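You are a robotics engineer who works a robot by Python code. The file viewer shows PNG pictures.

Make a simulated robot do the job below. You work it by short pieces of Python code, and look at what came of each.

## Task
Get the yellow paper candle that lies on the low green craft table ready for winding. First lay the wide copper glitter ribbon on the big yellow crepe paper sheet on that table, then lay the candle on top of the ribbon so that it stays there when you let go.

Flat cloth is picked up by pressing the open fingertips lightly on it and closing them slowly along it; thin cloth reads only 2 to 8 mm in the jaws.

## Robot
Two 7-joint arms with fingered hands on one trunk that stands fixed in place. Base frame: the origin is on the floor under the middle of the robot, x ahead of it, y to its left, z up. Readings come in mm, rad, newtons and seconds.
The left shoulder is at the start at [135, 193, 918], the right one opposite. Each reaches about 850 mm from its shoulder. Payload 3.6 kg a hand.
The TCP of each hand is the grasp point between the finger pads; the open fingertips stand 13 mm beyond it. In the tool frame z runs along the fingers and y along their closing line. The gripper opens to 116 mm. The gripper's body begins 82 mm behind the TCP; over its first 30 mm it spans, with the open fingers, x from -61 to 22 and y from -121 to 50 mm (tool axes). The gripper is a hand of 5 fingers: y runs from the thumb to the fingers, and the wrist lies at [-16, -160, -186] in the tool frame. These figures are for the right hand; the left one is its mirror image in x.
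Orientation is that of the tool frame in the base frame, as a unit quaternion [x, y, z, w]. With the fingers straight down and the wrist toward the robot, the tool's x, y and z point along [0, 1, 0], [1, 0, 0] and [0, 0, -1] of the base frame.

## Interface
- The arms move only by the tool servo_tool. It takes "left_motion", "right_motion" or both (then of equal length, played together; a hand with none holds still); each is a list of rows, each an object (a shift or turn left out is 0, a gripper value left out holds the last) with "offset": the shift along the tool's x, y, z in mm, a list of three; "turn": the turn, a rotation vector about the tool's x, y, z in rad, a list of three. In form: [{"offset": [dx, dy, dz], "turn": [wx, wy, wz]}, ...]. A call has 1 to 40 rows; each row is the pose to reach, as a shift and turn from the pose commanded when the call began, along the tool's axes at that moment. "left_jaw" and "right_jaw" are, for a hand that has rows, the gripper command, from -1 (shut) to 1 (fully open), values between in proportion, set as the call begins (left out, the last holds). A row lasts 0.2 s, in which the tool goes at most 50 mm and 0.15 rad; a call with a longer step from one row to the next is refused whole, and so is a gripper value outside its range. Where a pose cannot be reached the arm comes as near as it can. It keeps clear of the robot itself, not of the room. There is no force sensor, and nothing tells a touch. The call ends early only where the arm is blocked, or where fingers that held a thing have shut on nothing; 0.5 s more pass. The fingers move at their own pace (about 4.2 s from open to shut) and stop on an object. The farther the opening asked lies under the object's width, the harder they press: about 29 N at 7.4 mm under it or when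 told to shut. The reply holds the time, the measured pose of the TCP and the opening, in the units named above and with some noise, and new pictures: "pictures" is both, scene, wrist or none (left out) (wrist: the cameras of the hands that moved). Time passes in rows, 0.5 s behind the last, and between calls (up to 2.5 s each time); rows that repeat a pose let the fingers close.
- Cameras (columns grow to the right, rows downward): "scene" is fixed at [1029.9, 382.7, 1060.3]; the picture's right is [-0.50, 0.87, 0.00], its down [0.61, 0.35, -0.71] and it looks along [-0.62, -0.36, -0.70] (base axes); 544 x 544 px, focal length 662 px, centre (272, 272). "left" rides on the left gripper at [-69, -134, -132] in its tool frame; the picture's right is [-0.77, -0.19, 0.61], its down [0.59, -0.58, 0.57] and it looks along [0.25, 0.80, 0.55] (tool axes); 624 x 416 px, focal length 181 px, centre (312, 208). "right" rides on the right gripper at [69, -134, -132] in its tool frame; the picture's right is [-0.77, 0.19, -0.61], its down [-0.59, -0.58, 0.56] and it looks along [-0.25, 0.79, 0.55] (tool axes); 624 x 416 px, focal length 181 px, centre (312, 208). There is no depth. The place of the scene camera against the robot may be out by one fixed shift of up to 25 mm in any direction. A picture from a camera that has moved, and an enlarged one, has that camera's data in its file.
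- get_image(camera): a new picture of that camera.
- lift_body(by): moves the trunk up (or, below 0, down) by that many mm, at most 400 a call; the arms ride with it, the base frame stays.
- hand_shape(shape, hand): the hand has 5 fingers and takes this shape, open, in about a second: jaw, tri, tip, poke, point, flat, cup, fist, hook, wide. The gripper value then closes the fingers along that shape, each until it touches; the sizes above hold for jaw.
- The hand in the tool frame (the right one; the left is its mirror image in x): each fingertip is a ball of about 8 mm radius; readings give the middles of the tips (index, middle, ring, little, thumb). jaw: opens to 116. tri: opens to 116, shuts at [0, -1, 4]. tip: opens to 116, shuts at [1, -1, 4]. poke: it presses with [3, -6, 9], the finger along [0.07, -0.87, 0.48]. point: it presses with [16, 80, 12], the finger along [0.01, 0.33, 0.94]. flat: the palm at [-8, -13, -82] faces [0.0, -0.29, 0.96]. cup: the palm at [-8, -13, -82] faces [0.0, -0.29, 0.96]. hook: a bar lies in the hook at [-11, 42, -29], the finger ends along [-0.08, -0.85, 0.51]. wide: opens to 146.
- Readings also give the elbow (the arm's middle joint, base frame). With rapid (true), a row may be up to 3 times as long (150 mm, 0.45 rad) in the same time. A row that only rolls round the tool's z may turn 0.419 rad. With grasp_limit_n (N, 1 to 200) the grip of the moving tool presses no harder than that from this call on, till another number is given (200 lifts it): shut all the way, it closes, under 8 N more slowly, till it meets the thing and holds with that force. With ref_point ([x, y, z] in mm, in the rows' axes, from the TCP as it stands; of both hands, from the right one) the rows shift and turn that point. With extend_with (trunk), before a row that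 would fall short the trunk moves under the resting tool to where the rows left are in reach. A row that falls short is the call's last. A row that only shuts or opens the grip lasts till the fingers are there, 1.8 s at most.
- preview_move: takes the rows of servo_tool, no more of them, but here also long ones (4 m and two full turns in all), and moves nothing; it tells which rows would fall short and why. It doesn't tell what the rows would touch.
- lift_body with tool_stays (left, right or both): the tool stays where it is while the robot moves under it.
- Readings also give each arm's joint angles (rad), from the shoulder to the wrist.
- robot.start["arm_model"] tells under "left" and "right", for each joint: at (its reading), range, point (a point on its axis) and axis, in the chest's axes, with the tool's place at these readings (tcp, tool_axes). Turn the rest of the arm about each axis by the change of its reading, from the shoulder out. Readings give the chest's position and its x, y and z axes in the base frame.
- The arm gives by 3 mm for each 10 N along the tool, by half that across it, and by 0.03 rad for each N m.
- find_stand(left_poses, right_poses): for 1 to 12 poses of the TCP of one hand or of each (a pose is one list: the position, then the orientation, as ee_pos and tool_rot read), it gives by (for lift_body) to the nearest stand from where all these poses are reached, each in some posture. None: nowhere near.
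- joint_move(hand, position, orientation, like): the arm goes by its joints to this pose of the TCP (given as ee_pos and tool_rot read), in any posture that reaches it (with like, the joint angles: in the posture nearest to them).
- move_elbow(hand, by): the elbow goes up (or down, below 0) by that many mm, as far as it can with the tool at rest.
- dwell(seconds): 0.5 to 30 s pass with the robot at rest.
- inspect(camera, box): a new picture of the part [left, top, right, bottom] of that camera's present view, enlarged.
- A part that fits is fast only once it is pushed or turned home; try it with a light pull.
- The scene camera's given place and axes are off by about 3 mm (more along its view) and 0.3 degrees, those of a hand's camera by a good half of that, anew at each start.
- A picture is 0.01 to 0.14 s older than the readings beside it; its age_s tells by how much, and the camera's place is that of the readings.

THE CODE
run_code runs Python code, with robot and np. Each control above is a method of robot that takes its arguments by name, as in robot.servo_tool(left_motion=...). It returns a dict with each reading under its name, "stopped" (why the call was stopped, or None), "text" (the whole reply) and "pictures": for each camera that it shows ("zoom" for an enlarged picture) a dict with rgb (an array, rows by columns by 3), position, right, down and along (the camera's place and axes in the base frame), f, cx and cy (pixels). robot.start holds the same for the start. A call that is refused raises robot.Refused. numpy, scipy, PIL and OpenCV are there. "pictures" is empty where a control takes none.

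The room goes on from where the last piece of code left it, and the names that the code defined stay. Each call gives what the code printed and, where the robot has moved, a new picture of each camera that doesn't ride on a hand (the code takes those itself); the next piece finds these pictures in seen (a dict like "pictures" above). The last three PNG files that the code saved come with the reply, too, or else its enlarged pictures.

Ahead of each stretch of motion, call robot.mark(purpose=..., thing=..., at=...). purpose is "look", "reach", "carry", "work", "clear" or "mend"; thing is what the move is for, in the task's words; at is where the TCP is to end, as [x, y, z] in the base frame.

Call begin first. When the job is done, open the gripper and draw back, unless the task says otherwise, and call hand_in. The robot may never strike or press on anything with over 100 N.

Request:
begin()

```text
The code runs in /workdir/runs/start0.
time_s: 0.0
left_ee_pos: [504.9, 321.3, 710.8]
left_tool_rot: [0.707, 0.707, 0.0, 0.0]
left_width: 115.9
left_shape: jaw
left_fingertips: [[-9.0, 65.8, 4.9], [10.3, 65.2, 5.0], [27.9, 66.3, 0.2], [44.0, 66.0, -20.1], [0.1, -67.3, 3.6]]
left_joint angles: [0.087, 1.025, 0.52, 2.463, 0.871, -1.361, 0.555]
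left_elbow: [118.9, 465.1, 768.4]
right_ee_pos: [592.4, -83.5, 686.6]
right_tool_rot: [0.707, 0.707, 0.001, 0.0]
right_width: 115.8
right_shape: jaw
right_fingertips: [[8.9, 65.7, 5.0], [-9.9, 66.3, 4.7], [-28.0, 66.2, 0.7], [-44.4, 66.1, -20.1], [0.1, -65.9, 3.8]]
right_joint angles: [1.103, 0.862, -0.698, 2.311, 0.393, -1.73, 1.196]
right_elbow: [364.8, -363.8, 773.6]
trunk travel left (down, up): [-119.0, 643.0]
chest position: [115.9, -0.7, 926.0]
chest axes: [[0.9238, -0.0002, -0.3829], [0.0002, 1.0, -0.0002], [0.3829, 0.0001, 0.9238]]
at 0 s; pictures: scene
```

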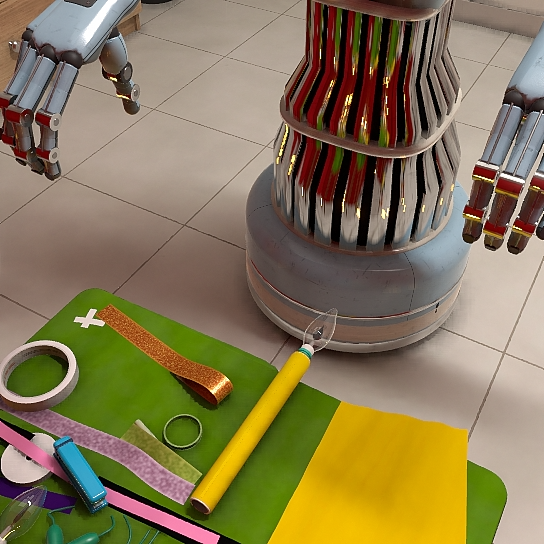

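```python
from PIL import Image
import json
print(robot.start.keys())
print(robot.start['text'])
print(robot.start['arm_model'])
P={}
for c in ['scene','left','right']:
    r=robot.get_image(camera=c)
    p=r['pictures'][c]; P[c]=p
    print(c,{k:v for k,v in p.items() if k!='rgb'})
    im=Image.fromarray(p['rgb']); im=im.resize((im.width*2,im.height*2),Image.LANCZOS); im.save(c+'0.png')
```

```text
dict_keys(['stopped', 'text', 'time_s', 'left_ee_pos', 'left_tool_rot', 'left_width', 'left_shape', 'left_fingertips', 'left_joint angles', 'left_elbow', 'right_ee_pos', 'right_tool_rot', 'right_width', 'right_shape', 'right_fingertips', 'right_joint angles', 'right_elbow', 'trunk travel left (down, up)', 'chest position', 'chest axes', 'pictures', 'arm_model'])
time_s: 0.0
left_ee_pos: [504.9, 321.3, 710.8]
left_tool_rot: [0.707, 0.707, 0.0, 0.0]
left_width: 115.9
left_shape: jaw
left_fingertips: [[-9.0, 65.8, 4.9], [10.3, 65.2, 5.0], [27.9, 66.3, 0.2], [44.0, 66.0, -20.1], [0.1, -67.3, 3.6]]
left_joint angles: [0.087, 1.025, 0.52, 2.463, 0.871, -1.361, 0.555]
left_elbow: [118.9, 465.1, 768.4]
right_ee_pos: [592.4, -83.5, 686.6]
right_tool_rot: [0.707, 0.707, 0.001, 0.0]
right_width: 115.8
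right_shape: jaw
right_fingertips: [[8.9, 65.7, 5.0], [-9.9, 66.3, 4.7], [-28.0, 66.2, 0.7], [-44.4, 66.1, -20.1], [0.1, -65.9, 3.8]]
right_joint angles: [1.103, 0.862, -0.698, 2.311, 0.393, -1.73, 1.196]
right_elbow: [364.8, -363.8, 773.6]
trunk travel left (down, up): [-119.0, 643.0]
chest position: [115.9, -0.7, 926.0]
chest axes: [[0.9238, -0.0002, -0.3829], [0.0002, 1.0, -0.0002], [0.3829, 0.0001, 0.9238]]
{'left': {'at': [0.08814, 1.02451, 0.52028, 2.46266, 0.8704, -1.36188, 0.55554], 'range': [[-1.15192, 2.96706], [-0.40143, 2.56563], [-2.56563, 2.56563], [0.03491, 2.51327], [-2.86234, 2.86234], [-2.00713, 2.00713], [-3.00197, 3.00197]], 'point': [[19.6, 124.4, 0.0], [21.3, 192.4, 0.1], [27.5, 272.3, -48.2], [66.3, 465.7, -146.6], [130.0, 439.1, -79.0], [222.7, 338.0, 60.9], [274.5, 338.0, 42.5]], 'axis': [[0.0002, -0.9553, -0.2957], [0.9961, -0.0259, 0.0844], [-0.066, -0.8537, 0.5166], [0.5461, -0.4642, -0.6973], [-0.4731, 0.5161, -0.714], [-0.1767, -0.8496, -0.497], [-0.9425, 0.0005, 0.3342]], 'slides': [False, False, False, False, False, False, False], 'tcp': [441.9, 321.7, -50.1], 'tool_axes': [[0.0005, 1.0, -0.0001], [0.9241, -0.0004, 0.3823], [0.3823, -0.0003, -0.9241]]}, 'right': {'at': [1.10375, 0.86289, -0.69813, 2.31012, 0.392, -1.72927, 1.19468], 'range': [[-1.15192, 2.96706], [-0.40143, 2.56563], [-2.56563, 2.56563], [0.03491, 2.51327], [-2.86234, 2.86234], [-2.00713, 2.00713], [-3.00197, 3.00197]], 'point': [[19.6, -124.7, 0.0], [37.5, -189.5, 10.6], [108.2, -247.7, -8.7], [292.2, -363.9, -43.6], [318.7, -279.4, -4.9], [313.2, -99.5, 72.2], [365.1, -99.5, 53.9]], 'axis': [[-0.0001, -0.9554, 0.2954], [-0.4499, -0.2638, -0.8532], [0.7553, -0.6222, -0.2059], [-0.0759, -0.3951, 0.9155], [-0.0278, 0.9186, 0.3941], [0.3106, -0.3668, 0.8769], [0.9426, 0.0, -0.3339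]], 'slides': [False, False, False, False, False, False, False], 'tcp': [532.4, -83.3, -38.7], 'tool_axes': [[-0.0002, 1.0, -0.0005], [0.9239, 0.0004, 0.3826], [0.3826, -0.0004, -0.9239]]}}
scene {'position': array([1029.9,  382.7, 1060.3]), 'right': array([-0.5017,  0.8651,  0.    ]), 'down': array([ 0.6066,  0.3518, -0.713 ]), 'along': array([-0.6168, -0.3577, -0.7012]), 'f': 661.5, 'cx': 272.0, 'cy': 272.0, 'age_s': 0.08}
left {'position': array([370.8, 252.7, 842.1]), 'right': array([-0.1879, -0.7689, -0.6111]), 'down': array([-0.5765,  0.5901, -0.5653]), 'along': array([ 0.7953,  0.2461, -0.5542]), 'f': 181.2, 'cx': 312.0, 'cy': 208.0, 'age_s': 0.078}
right {'position': array([458.6, -13.8, 820.6]), 'right': array([ 0.1874, -0.7687,  0.6114]), 'down': array([-0.5762, -0.5902, -0.5654]), 'along': array([ 0.7955, -0.2464, -0.5536]), 'f': 181.2, 'cx': 312.0, 'cy': 208.0, 'age_s': 0.081}
at 0 s; pictures: scene0.png, left0.png, right0.png
```

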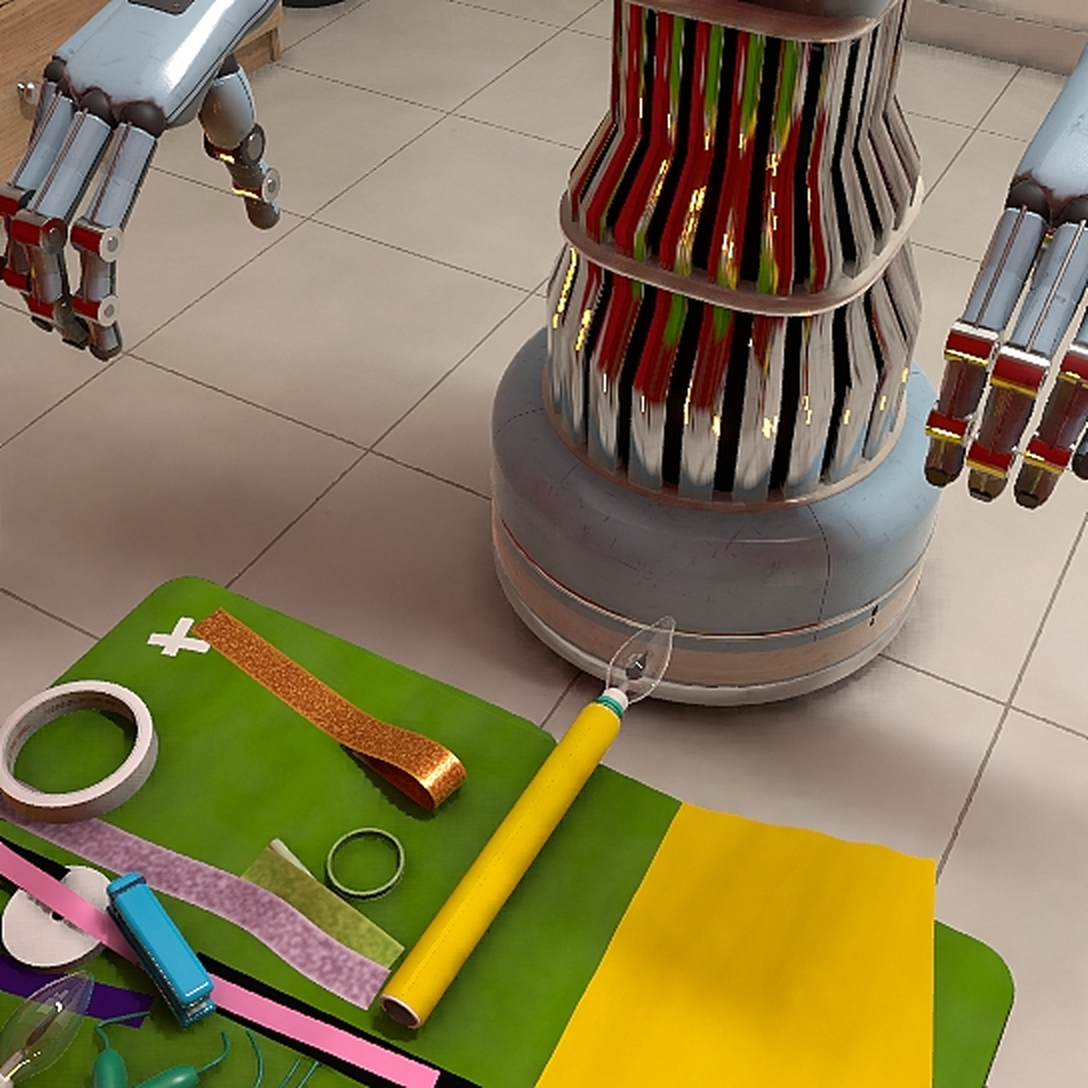

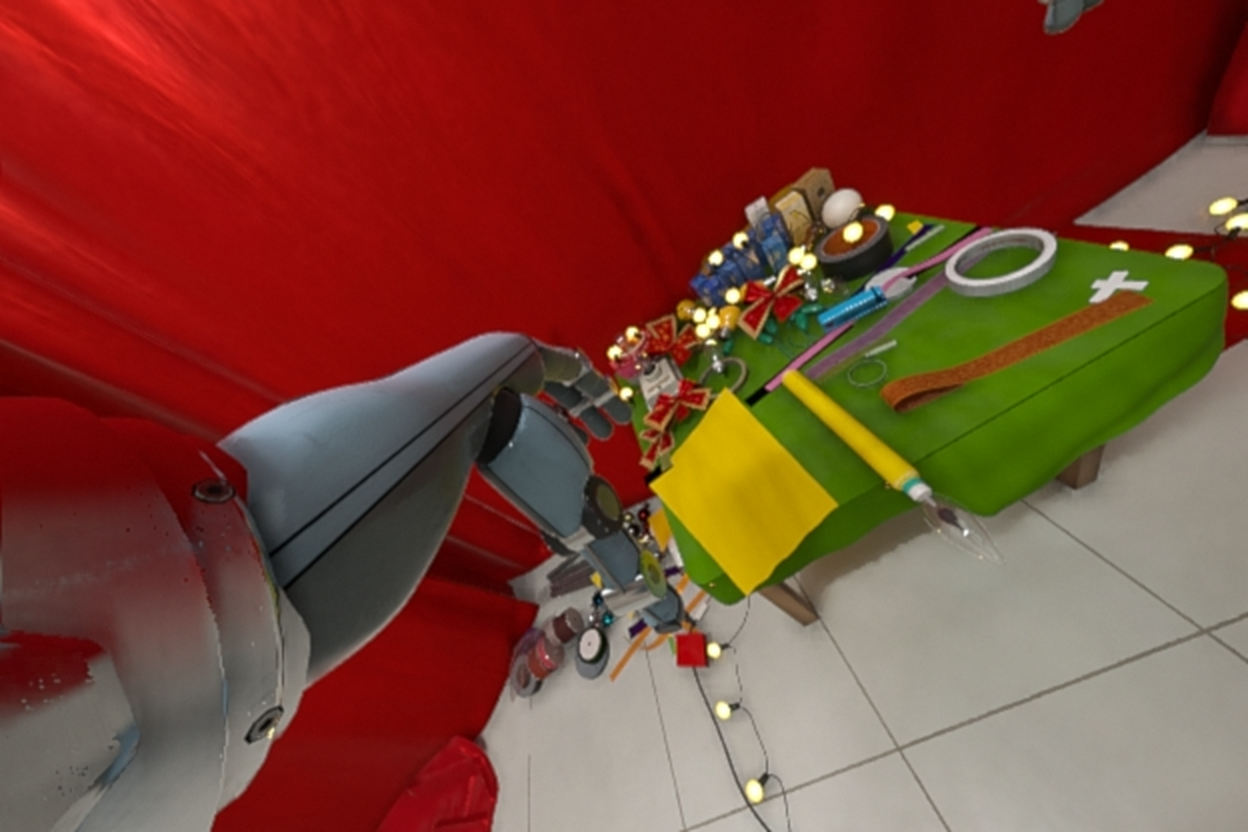

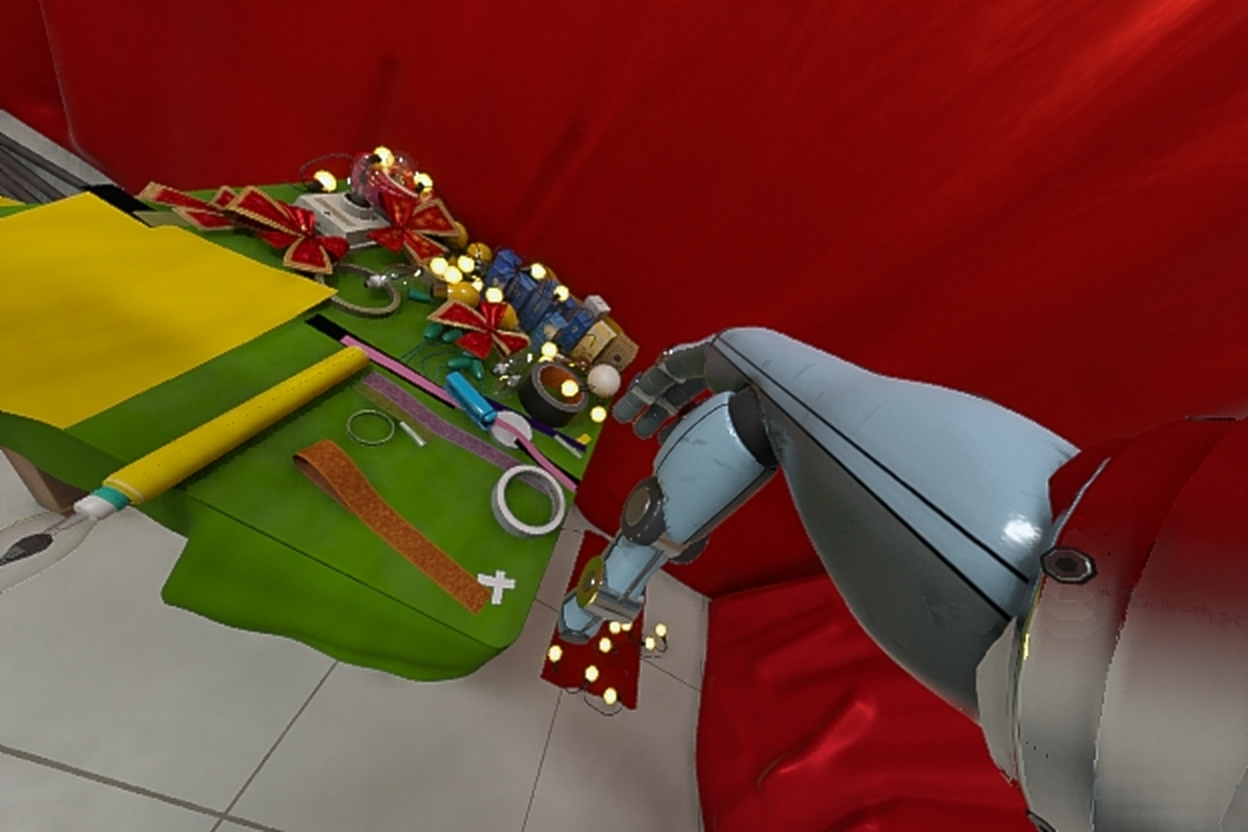

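```python
def zoom(cam,box,name):
    r=robot.inspect(camera=cam,box=box)
    p=r['pictures']['zoom']
    print(name,p['rgb'].shape,{k:v for k,v in p.items() if k!='rgb'})
    Image.fromarray(p['rgb']).save(name+'.png')
    return p
Z={}
Z['s1']=zoom('scene',[70,280,250,460],'s1')
Z['l1']=zoom('left',[420,100,600,220],'l1')
Z['r1']=zoom('right',[120,200,300,320],'r1')
```

```text
s1 (544, 544, 3) {'position': array([1029.9,  382.7, 1060.3]), 'right': array([-0.5017,  0.8651,  0.    ]), 'down': array([ 0.6066,  0.3518, -0.713 ]), 'along': array([-0.6168, -0.3577, -0.7012]), 'f': 1999.2, 'cx': 610.5, 'cy': -24.2, 'age_s': 0.08}
l1 (416, 624, 3) {'position': array([370.8, 252.7, 842.1]), 'right': array([-0.1879, -0.7689, -0.6111]), 'down': array([-0.5765,  0.5901, -0.5653]), 'along': array([ 0.7953,  0.2461, -0.5542]), 'f': 628.3, 'cx': -374.4, 'cy': 374.4, 'age_s': 0.078}
r1 (416, 624, 3) {'position': array([458.6, -13.8, 820.6]), 'right': array([ 0.1874, -0.7687,  0.6114]), 'down': array([-0.5762, -0.5902, -0.5654]), 'along': array([ 0.7955, -0.2464, -0.5536]), 'f': 628.3, 'cx': 665.6, 'cy': 27.7, 'age_s': 0.081}
at 0 s; pictures: s1.png, l1.png, r1.png
```

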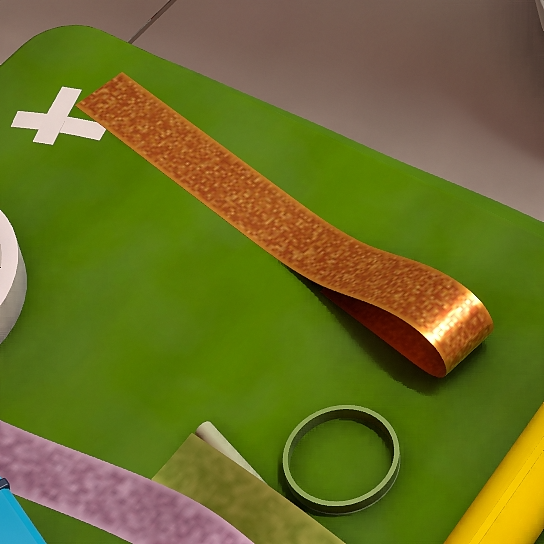

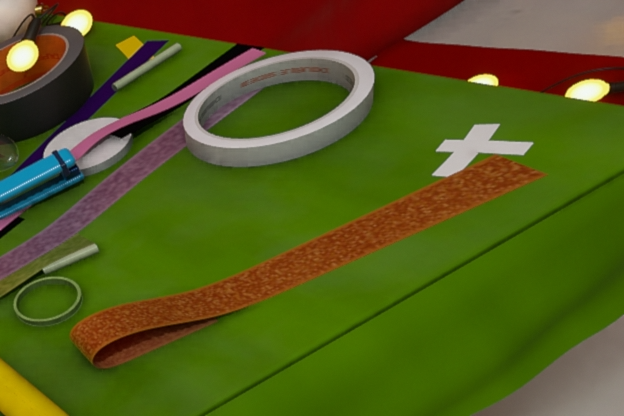

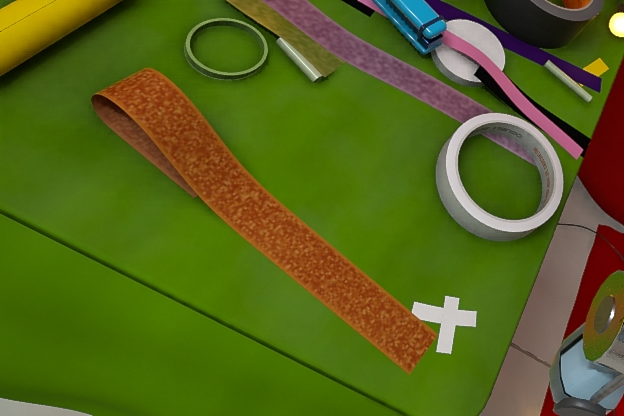

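```python
def ray(p,u,v):
    d=p['along']+p['right']*(u-p['cx'])/p['f']+p['down']*(v-p['cy'])/p['f']
    return np.array(p['position'],float),d/np.linalg.norm(d)
def tri(*obs):
    A=np.zeros((3,3));b=np.zeros(3);R=[]
    for p,u,v in obs:
        o,d=ray(p,u,v);M=np.eye(3)-np.outer(d,d);A+=M;b+=M@o;R.append((o,M))
    x=np.linalg.solve(A,b)
    return x.round(1),[round(float(np.linalg.norm(M@(x-o))),1) for o,M in R]
def onz(p,u,v,z):
    o,d=ray(p,u,v);return (o+d*(z-o[2])/d[2]).round(1)
def proj(p,x):
    d=np.array(x,float)-p['position'];z=d@p['along']
    return np.array([p['cx']+p['f']*(d@p['right'])/z,p['cy']+p['f']*(d@p['down'])/z])
F={'c_near':[(123,72),(545,174),(410,373)],'c_far':[(77,104),(496,155),(437,335)],'cross':[(57,121),(472,147),(448,316)],'ring':[(341,455),(47,298),(226,45)]}
for k,(a,b,c) in F.items():
    print(k,'all',tri((Z['s1'],*a),(Z['l1'],*b),(Z['r1'],*c)),'lr',tri((Z['l1'],*b),(Z['r1'],*c)),'sr',tri((Z['s1'],*a),(Z['r1'],*c)))
Z['s2']=zoom('scene',[150,290,390,530],'s2')
Z['l2']=zoom('left',[310,160,520,300],'l2')
Z['r2']=zoom('right',[0,80,240,300],'r2')
```

```text
c_near all (array([ 612.1, -112.2,  403.2]), [2.1, 3.6, 2.8]) lr (array([ 607.1, -107.8,  413.9]), [1.4, 1.4]) sr (array([ 611.5, -112.3,  399.2]), [0.9, 0.9])
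c_far all (array([ 637.4, -116.9,  403.2]), [1.8, 3.3, 2.5]) lr (array([ 631.9, -112.3,  413.6]), [1.0, 1.0]) sr (array([ 637.2, -116.7,  399.9]), [0.9, 0.9])
cross all (array([ 649.8, -117.7,  403.8]), [2.0, 3.4, 2.2]) lr (array([ 644. , -113.2,  414.4]), [0.6, 0.6]) sr (array([ 649.9, -117.2,  400.9]), [0.6, 0.6])
ring all (array([726.3,  93.5, 412.1]), [3.4, 4.6, 5.8]) lr (array([713.9,  94.6, 427.4]), [0.5, 0.5]) sr (array([727.4,  96. , 411.2]), [4.0, 4.0])
s2 (544, 544, 3) {'position': array([1029.9,  382.7, 1060.3]), 'right': array([-0.5017,  0.8651,  0.    ]), 'down': array([ 0.6066,  0.3518, -0.713 ]), 'along': array([-0.6168, -0.3577, -0.7012]), 'f': 1499.4, 'cx': 276.5, 'cy': -40.8, 'age_s': 0.08}
l2 (416, 624, 3) {'position': array([370.8, 252.7, 842.1]), 'right': array([-0.1879, -0.7689, -0.6111]), 'down': array([-0.5765,  0.5901, -0.5653]), 'along': array([ 0.7953,  0.2461, -0.5542]), 'f': 538.5, 'cx': 5.9, 'cy': 142.6, 'age_s': 0.078}
r2 (416, 624, 3) {'position': array([458.6, -13.8, 820.6]), 'right': array([ 0.1874, -0.7687,  0.6114]), 'down': array([-0.5762, -0.5902, -0.5654]), 'along': array([ 0.7955, -0.2464, -0.5536]), 'f': 342.7, 'cx': 590.0, 'cy': 242.0, 'age_s': 0.081}
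at 0 s; pictures: s2.png, l2.png, r2.png
```

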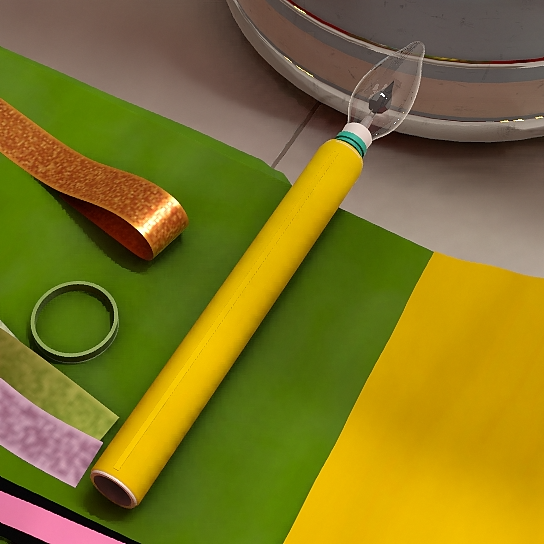

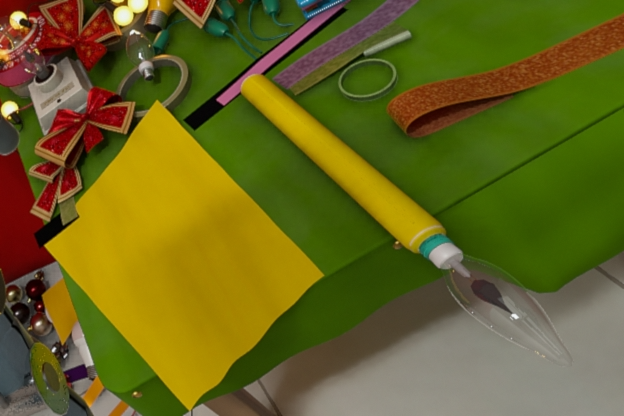

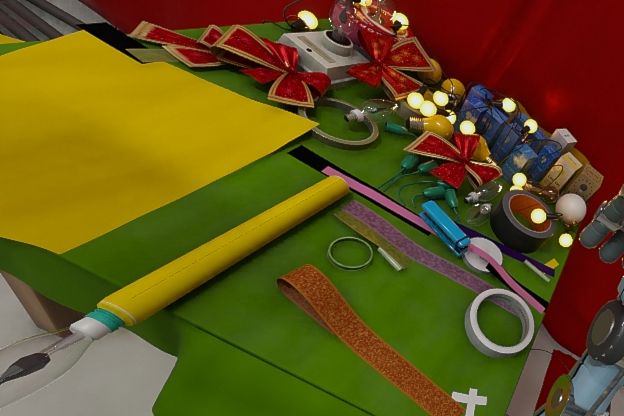

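```python
from scipy.spatial.transform import Rotation as Rot
from PIL import ImageDraw
S=robot.start
def tips(st,h):
    R=Rot.from_quat(st[h+'_tool_rot']).as_matrix()
    return np.array(st[h+'_ee_pos'])+np.array(st[h+'_fingertips'])@R.T
def overlay(p,pts,name,r=None,scale=1):
    im=Image.fromarray(p['rgb']);im=im.resize((im.width*scale,im.height*scale),Image.LANCZOS);d=ImageDraw.Draw(im)
    for x in pts:
        u,v=proj(p,x)*scale
        rr=3 if r is None else scale*p['f']*r/((np.array(x)-p['position'])@p['along'])
        d.ellipse([u-rr,v-rr,u+rr,v+rr],outline=(0,255,255))
    im.save(name+'.png')
Z['s3']=zoom('scene',[0,50,150,200],'s3')
Z['s4']=zoom('scene',[444,170,544,270],'s4')
overlay(Z['s3'],tips(S,'right'),'s3',8,2)
overlay(Z['s4'],tips(S,'left'),'s4',8,2)
print(tips(S,'right'),tips(S,'left'))
```

```text
s3 (544, 544, 3) {'position': array([1029.9,  382.7, 1060.3]), 'right': array([-0.5017,  0.8651,  0.    ]), 'down': array([ 0.6066,  0.3518, -0.713 ]), 'along': array([-0.6168, -0.3577, -0.7012]), 'f': 2399.0, 'cx': 986.5, 'cy': 805.1, 'age_s': 0.08}
s4 (544, 544, 3) {'position': array([1029.9,  382.7, 1060.3]), 'right': array([-0.5017,  0.8651,  0.    ]), 'down': array([ 0.6066,  0.3518, -0.713 ]), 'along': array([-0.6168, -0.3577, -0.7012]), 'f': 3598.5, 'cx': -935.7, 'cy': 554.9, 'age_s': 0.08}
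[[ 658.10699751  -74.59300249  681.70552616]
 [ 658.70659138  -93.39340862  681.97978301]
 [ 658.60095189 -111.49904811  685.95403246]
 [ 658.47154834 -127.92845166  706.73065283]
 [ 526.50544064  -83.39455936  682.70693839]] [[570.7 312.3 705.9]
 [570.1 331.6 705.8]
 [571.2 349.2 710.6]
 [570.9 365.3 730.9]
 [437.6 321.4 707.2]]
at 0 s; pictures: s3.png, s4.png
```

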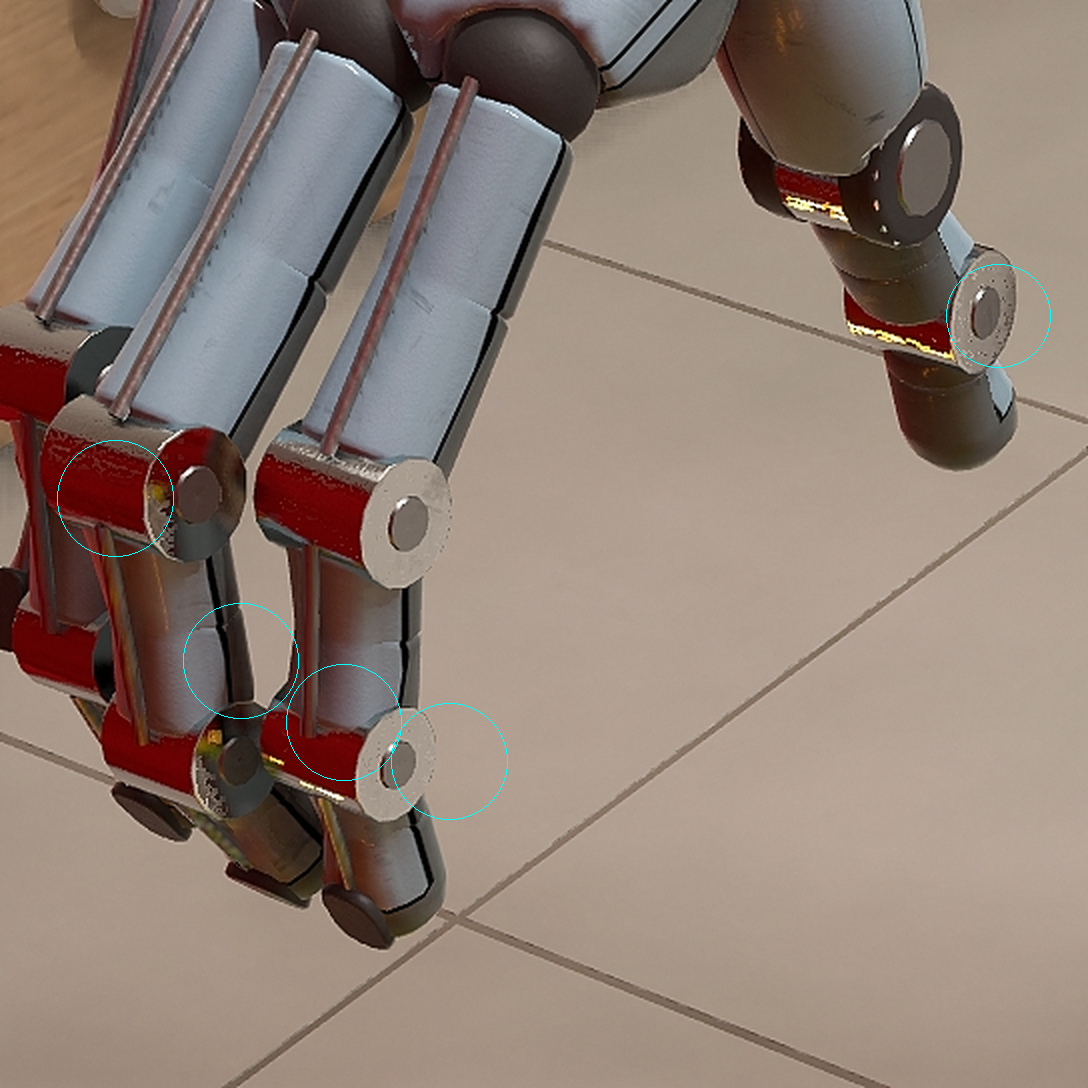

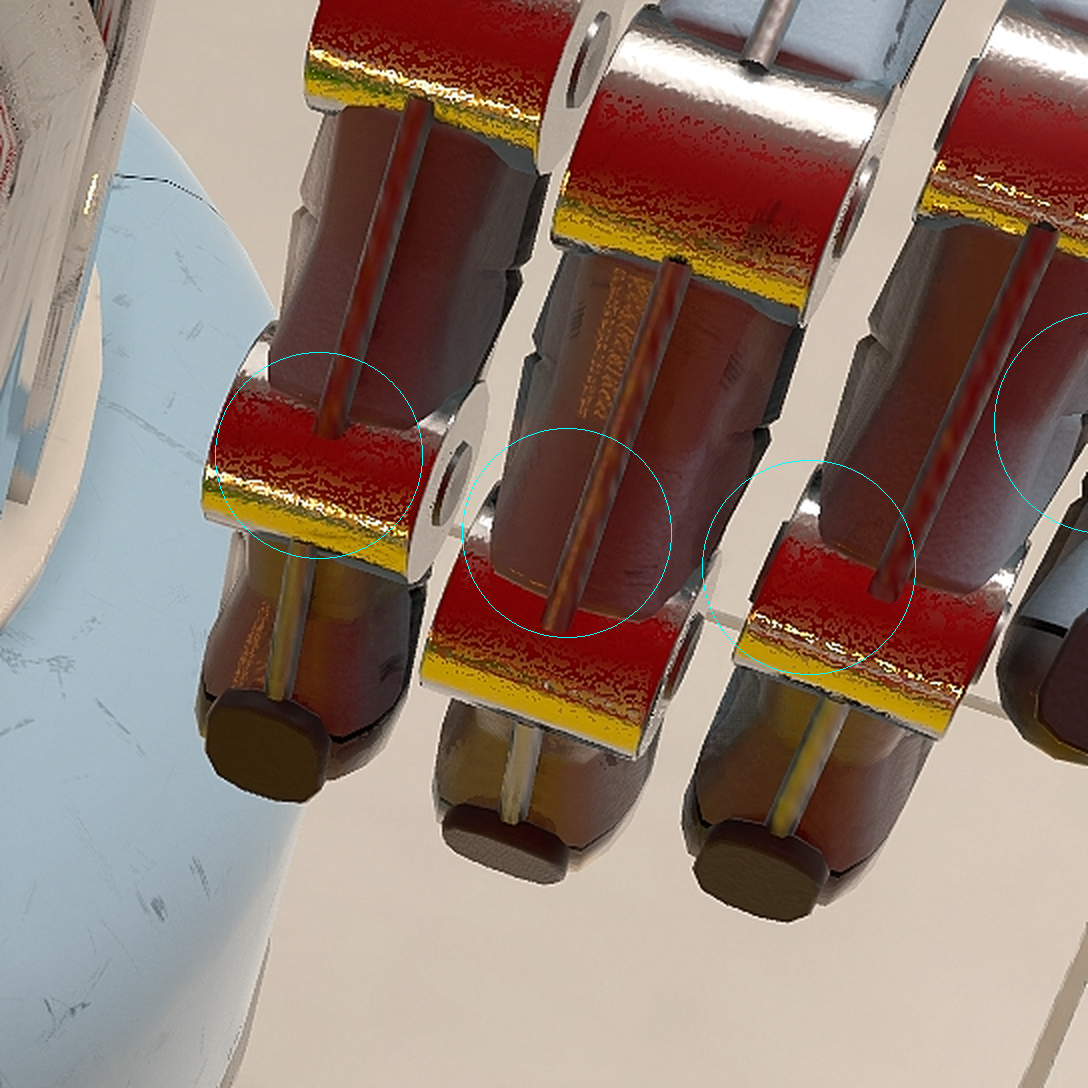

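```python
from scipy.optimize import least_squares
feat={
'c_near':[('scene',Z['s1'],123,72),('left',Z['l1'],545,174),('right',Z['r1'],410,373)],
'c_far':[('scene',Z['s1'],77,104),('left',Z['l1'],496,155),('right',Z['r1'],437,335)],
'cross':[('scene',Z['s1'],55,122),('left',Z['l1'],470,147),('right',Z['r1'],449,316)],
'ring':[('scene',Z['s1'],341,455),('left',Z['l1'],47,298),('right',Z['r1'],226,46)],
'sh_nr':[('scene',Z['s2'],434,251),('left',Z['l2'],324,276),('right',Z['r2'],59,254)],
'sh_fr':[('left',Z['l2'],157,100),('right',Z['r2'],319,124)],
'sh_nl':[('scene',P['scene'],467.7,429.7),('left',Z['l2'],191,410)],
'sh_fl':[('left',Z['l2'],44,246),('right',Z['r2'],82,31)],
'bulb':[('scene',Z['s2'],422,42),('left',Z['l2'],570,364)],
}
tr,tl=tips(S,'right'),tips(S,'left')
known=[('scene',Z['s3'],385/2,880/2,tr[0]),('scene',Z['s3'],957/2,412/2,tr[4]),('scene',Z['s4'],303/2,685/2,tl[0]),('scene',Z['s4'],540/2,775/2,tl[1]),('scene',Z['s4'],793/2,808/2,tl[2])]
cams=['scene','left','right']
def corr(p,c):
    # c: shift in camera axes (3), rot in camera axes (3)
    M=np.array([p['right'],p['down'],p['along']]).T
    M2=M@Rot.from_rotvec(c[3:]).as_matrix()
    q=dict(p);q['position']=np.array(p['position'])+M@c[:3];q['right'],q['down'],q['along']=M2.T
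    return q
def BA(feat,known):
    names=list(feat)
    x0=np.concatenate([np.zeros(18)]+[tri(*[(o[1],o[2],o[3]) for o in feat[n]])[0] for n in names])
    def res(x):
        C={c:x[6*i:6*i+6] for i,c in enumerate(cams)};r=[]
        r+=list(C['scene'][:3]/15)+list(C['scene'][3:]/0.005)
        for c in cams[1:]: r+=list(C[c][:3]/1.8)+list(C[c][3:]/0.0035)
        for i,n in enumerate(names):
            X=x[18+3*i:21+3*i]
            for c,p,u,v in feat[n]:
                q=corr(p,C[c]);r+=list((proj(q,X)-[u,v])/p['f']/(0.001 if c=='scene' else 0.002))
        for c,p,u,v,X in known:
            q=corr(p,C[c]);r+=list((proj(q,X)-[u,v])/p['f']*np.linalg.norm(X-p['position'])/1.2)
        return np.array(r)
    s=least_squares(res,x0)
    cov=np.linalg.inv(s.jac.T@s.jac);sd=np.sqrt(np.diag(cov))
    C={c:s.x[6*i:6*i+6] for i,c in enumerate(cams)}
    print('cost',s.cost,len(s.fun)-len(s.x))
    for c in cams: print(c,C[c].round(4))
    X={}
    for i,n in enumerate(names):
        X[n]=s.x[18+3*i:21+3*i];print(n,X[n].round(1),sd[18+3*i:21+3*i].round(1))
    return C,X
C,X=BA(feat,known)
print(corr(P['scene'],C['scene'])['position']-P['scene']['position'])
```

```text
cost 8.467721773297157 29
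scene [ 7.07190e+00 -1.79798e+01  1.15135e+01  4.00000e-04 -2.80000e-03
 -3.00000e-03]
left [-1.2738e+00 -9.5090e-01 -2.6660e+00  2.4000e-03  2.5000e-03 -6.0000e-04]
right [-1.1852e+00  5.2030e-01  2.7986e+00 -5.0000e-04  1.5000e-03  1.0000e-04]
c_near [ 603.7 -105.6  422.4] [1.3 1.7 2.3]
c_far [ 628.  -110.3  422.2] [1.3 1.7 2.3]
cross [ 640.7 -111.6  422.2] [1.3 1.8 2.3]
ring [713.9  92.2 428. ] [1.3 1.2 2.1]
sh_nr [586.7 225.6 422.8] [1.3 1.  2.1]
sh_fr [842.8 240.5 437.1] [2.8 1.6 3.3]
sh_nl [549.8 362.9 421.6] [1.5 1.2 2.3]
sh_fl [771.8 433.  421.9] [2.7 2.6 3.5]
bulb [472.8 160.5 437. ] [1.4 1.1 2.3]
[-21.55606344  -4.32579713   4.74636993]
at 0 s; pictures: none, as the robot has not moved
```

```python
import cv2
def ortho(p,z,name,xr=(440,940),yr=(-200,500),s=1.6,grid=50):
    W=int((yr[1]-yr[0])*s);H=int((xr[1]-xr[0])*s)
    yy=yr[1]-(np.arange(W)+.5)/s;xx=xr[1]-(np.arange(H)+.5)/s
    Yy,Xx=np.meshgrid(yy,xx);D=np.stack([Xx,Yy,np.full_like(Xx,z)],-1)-p['position']
    zz=D@p['along'];u=p['cx']+p['f']*(D@p['right'])/zz-.5;v=p['cy']+p['f']*(D@p['down'])/zz-.5
    u[zz<=0]=-9
    im=Image.fromarray(cv2.remap(p['rgb'],u.astype('f4'),v.astype('f4'),cv2.INTER_CUBIC));d=ImageDraw.Draw(im,'RGBA')
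    for x in range(int(np.ceil(xr[0]/grid))*grid,int(xr[1]),grid):
        d.line([0,(xr[1]-x)*s,W,(xr[1]-x)*s],fill=(255,255,255,70));d.text((2,(xr[1]-x)*s),str(x))
    for y in range(int(np.ceil(yr[0]/grid))*grid,int(yr[1]),grid):
        d.line([(yr[1]-y)*s,0,(yr[1]-y)*s,H],fill=(255,255,255,70));d.text(((yr[1]-y)*s+2,2),str(y))
    im.save(name+'.png')
for c in cams: ortho(corr(P[c],C[c]),422,'o_'+c)
```

```text
at 0 s; pictures: o_scene.png, o_left.png, o_right.png
```

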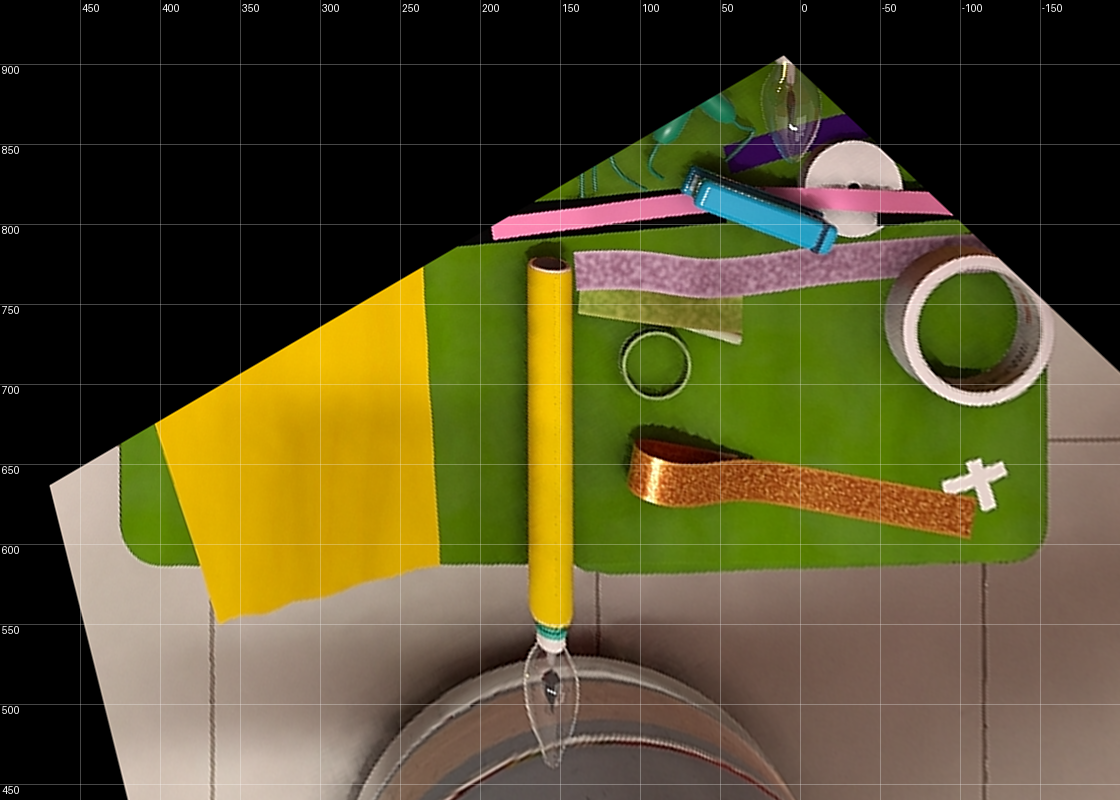

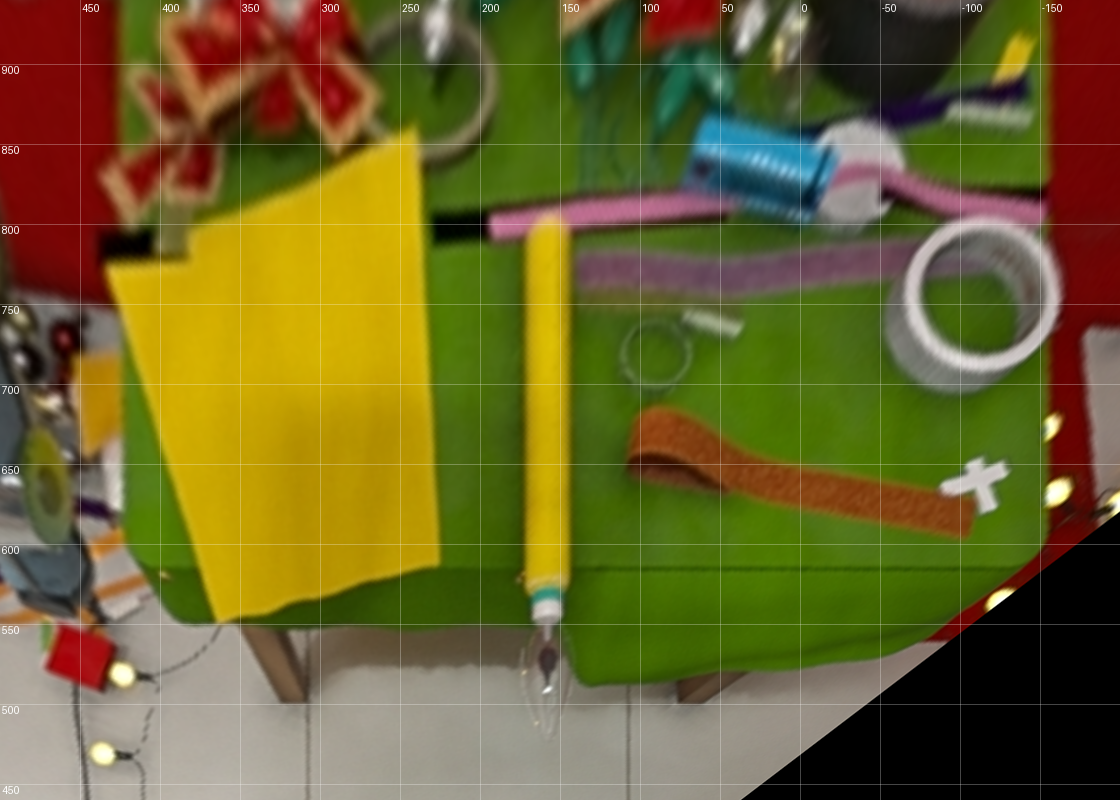

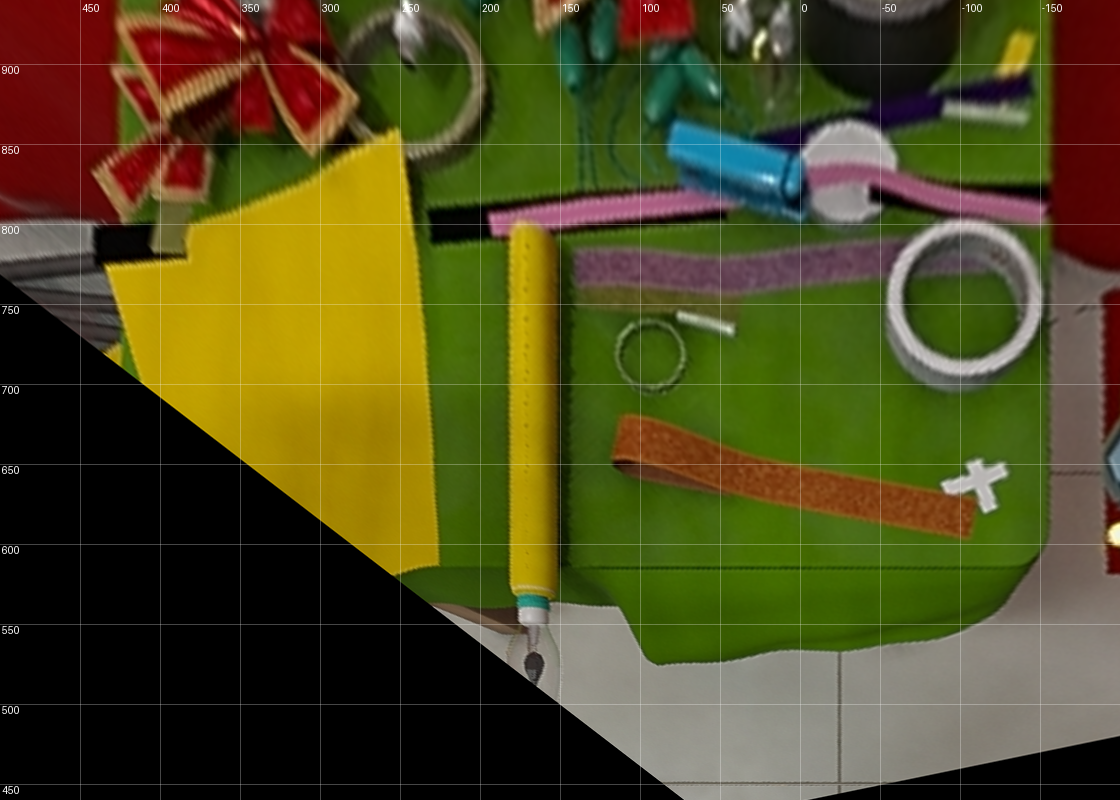

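```python
Z['s5']=zoom('scene',[150,330,240,420],'s5')
s5=corr(Z['s5'],C['scene']);s1=corr(Z['s1'],C['scene']);l1=corr(Z['l1'],C['left']);r1=corr(Z['r1'],C['right'])
print('far edge',[onz(s1,*a,422.3) for a in [(77,104),(180,183),(280,261),(437,376)]])
print('near edge',[onz(s1,*a,422.3) for a in [(123,72),(220,143),(300,203)]],[onz(l1,*a,422.3) for a in [(545,174),(350,255),(217,321),(105,367)]],[onz(r1,*a,422.3) for a in [(410,373),(300,282),(193,197)]])
def vplane(p,o,dirv,name,sr=(-10,240),zr=(410,460),s=5):
    W=int((sr[1]-sr[0])*s);H=int((zr[1]-zr[0])*s)
    ss=sr[0]+(np.arange(W)+.5)/s;zz=zr[1]-(np.arange(H)+.5)/s
    Ss,Zz=np.meshgrid(ss,zz);D=np.stack([o[0]+Ss*dirv[0],o[1]+Ss*dirv[1],Zz],-1)-p['position']
    z=D@p['along'];u=p['cx']+p['f']*(D@p['right'])/z-.5;v=p['cy']+p['f']*(D@p['down'])/z-.5
    im=Image.fromarray(cv2.remap(p['rgb'],u.astype('f4'),v.astype('f4'),cv2.INTER_CUBIC));d=ImageDraw.Draw(im,'RGBA')
    for x in range(0,sr[1],10):
        d.line([(x-sr[0])*s,0,(x-sr[0])*s,H],fill=(255,255,255,60));d.text(((x-sr[0])*s+1,1),str(x))
    for z in range(zr[0],zr[1],10):
        d.line([0,(zr[1]-z)*s,W,(zr[1]-z)*s],fill=(255,255,255,60));d.text((1,(zr[1]-z)*s),str(z))
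    return im
dv=np.array([np.sin(np.radians(9.3)),np.cos(np.radians(9.3))])
ims=[vplane(s1,X['c_far'],dv,''),vplane(l1,X['c_near'],dv,''),vplane(r1,X['c_near'],dv,'')]
Image.fromarray(np.vstack([np.array(i) for i in ims])).save('prof.png')
def Ryaw(deg,tilt_y=0,tilt_x=0):
    R0=np.array([[0,1,0],[1,0,0],[0,0,-1.]]).T
    return Rot.from_euler('z',deg,degrees=True).as_matrix()@R0@Rot.from_euler('yx',[tilt_y,tilt_x],degrees=True).as_matrix()
def pose(p,R): return list(map(float,p))+list(map(float,Rot.from_matrix(R).as_quat()))
for nm,h,ps in [('rib grasp','left',[pose([648,90,434],Ryaw(-9.3))]),
  ('rib far left','left',[pose([762,370,434],Ryaw(-53))]),
  ('rib near left','left',[pose([630,358,434],Ryaw(58))]),
  ('candle L','left',[pose([660,158,436],Ryaw(-90))]),
  ('candle L+90','left',[pose([660,158,436],Ryaw(90))]),
  ('candle L place','left',[pose([670,305,436],Ryaw(-90))]),
  ('candle L place60','left',[pose([670,305,436],Ryaw(-60))]),
  ('candle R','right',[pose([660,158,436],Ryaw(90))]),
  ('candle R place','right',[pose([670,305,436],Ryaw(90))]),
  ('candle R place','right',[pose([670,305,436],Ryaw(70))]),
  ]:
    r=robot.find_stand(**{h+'_poses':ps});print(nm,r['text'])
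```

```text
s5 (544, 544, 3) {'position': array([1029.9,  382.7, 1060.3]), 'right': array([-0.5017,  0.8651,  0.    ]), 'down': array([ 0.6066,  0.3518, -0.713 ]), 'along': array([-0.6168, -0.3577, -0.7012]), 'f': 3998.3, 'cx': 737.4, 'cy': -350.6, 'age_s': 0.08}
far edge [array([ 627.9, -110.4,  422.3]), array([639.9, -44.1, 422.3]), array([651.4,  16.2, 422.3]), array([665. , 100.9, 422.3])]
near edge [array([ 603.3, -105.6,  422.3]), array([614.3, -43.4, 422.3]), array([623.3,   5.2, 422.3])] [array([ 604. , -105.6,  422.3]), array([622. , -25.9, 422.3]), array([630.4,  44.2, 422.3]), array([644.2, 105.7, 422.3])] [array([ 603.6, -106.2,  422.3]), array([618.1, -27.6, 422.3]), array([630.1,  44.2, 422.3])]
rib grasp by: 0.0
rib far left by: None
rib near left by: -100.0
candle L by: -100.0
candle L+90 by: -100.0
candle L place by: None
candle L place60 by: -100.0
candle R by: -100.0
candle R place by: None
candle R place by: None
at 0 s; pictures: scene, s5.png, prof.png
```

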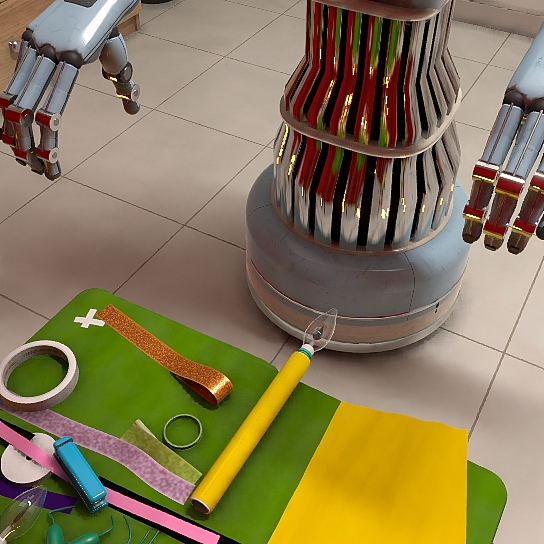

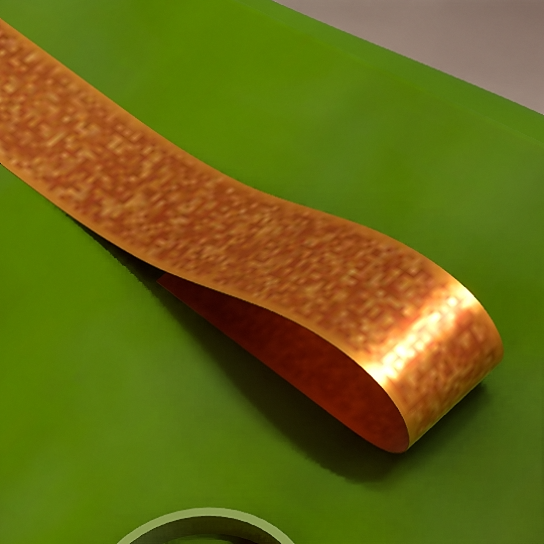

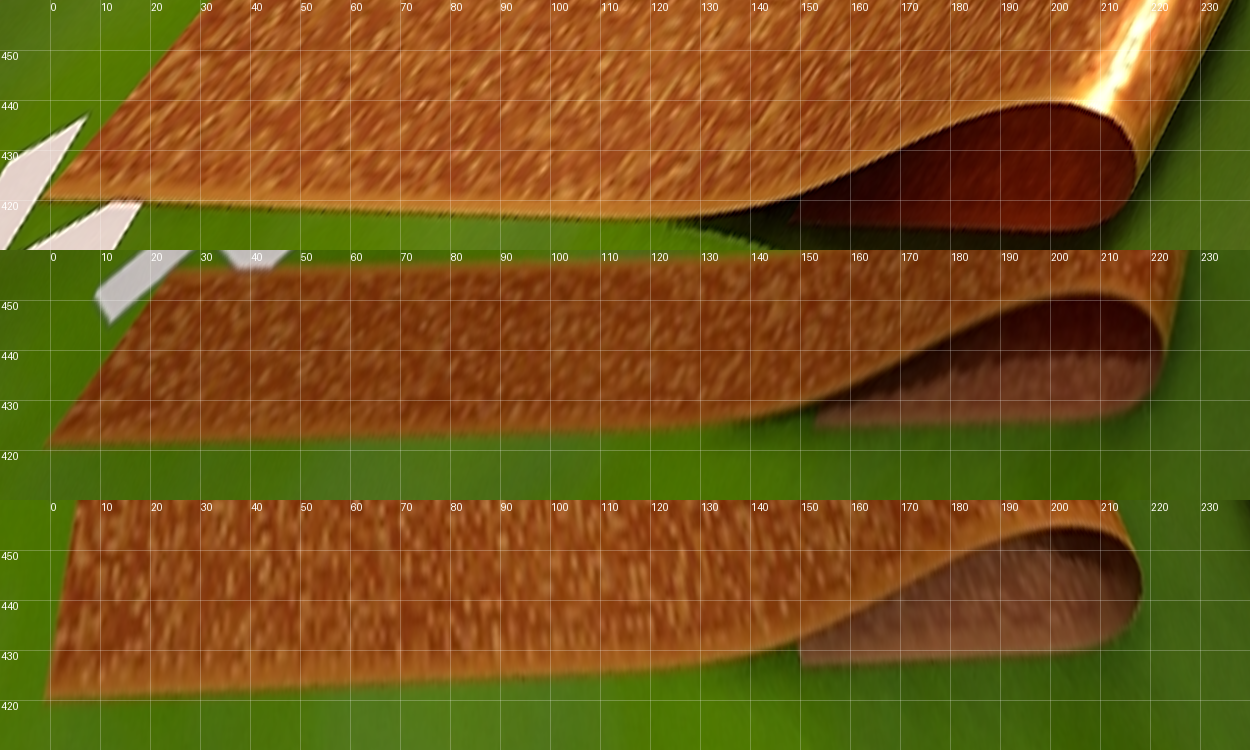

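```python
Z['s6']=zoom('scene',[260,304,500,544],'s6')
Z['l3']=zoom('left',[285,185,465,305],'l3')
Z['r3']=zoom('right',[0,85,201,219],'r3')
for n in ['s6','l3','r3']:
    im=Image.fromarray(Z[n]['rgb']);im.resize((im.width*2,im.height*2),Image.LANCZOS).save(n+'.png')
```

```text
s6 (544, 544, 3) {'position': array([1029.9,  382.7, 1060.3]), 'right': array([-0.5017,  0.8651,  0.    ]), 'down': array([ 0.6066,  0.3518, -0.713 ]), 'along': array([-0.6168, -0.3577, -0.7012]), 'f': 1499.4, 'cx': 27.2, 'cy': -72.5, 'age_s': 0.08}
l3 (416, 624, 3) {'position': array([370.8, 252.7, 842.1]), 'right': array([-0.1879, -0.7689, -0.6111]), 'down': array([-0.5765,  0.5901, -0.5653]), 'along': array([ 0.7953,  0.2461, -0.5542]), 'f': 628.3, 'cx': 93.6, 'cy': 79.7, 'age_s': 0.078}
r3 (416, 624, 3) {'position': array([458.6, -13.8, 820.6]), 'right': array([ 0.1874, -0.7687,  0.6114]), 'down': array([-0.5762, -0.5902, -0.5654]), 'along': array([ 0.7955, -0.2464, -0.5536]), 'f': 562.6, 'cx': 968.6, 'cy': 381.9, 'age_s': 0.081}
at 0 s; pictures: s6.png, l3.png, r3.png
```

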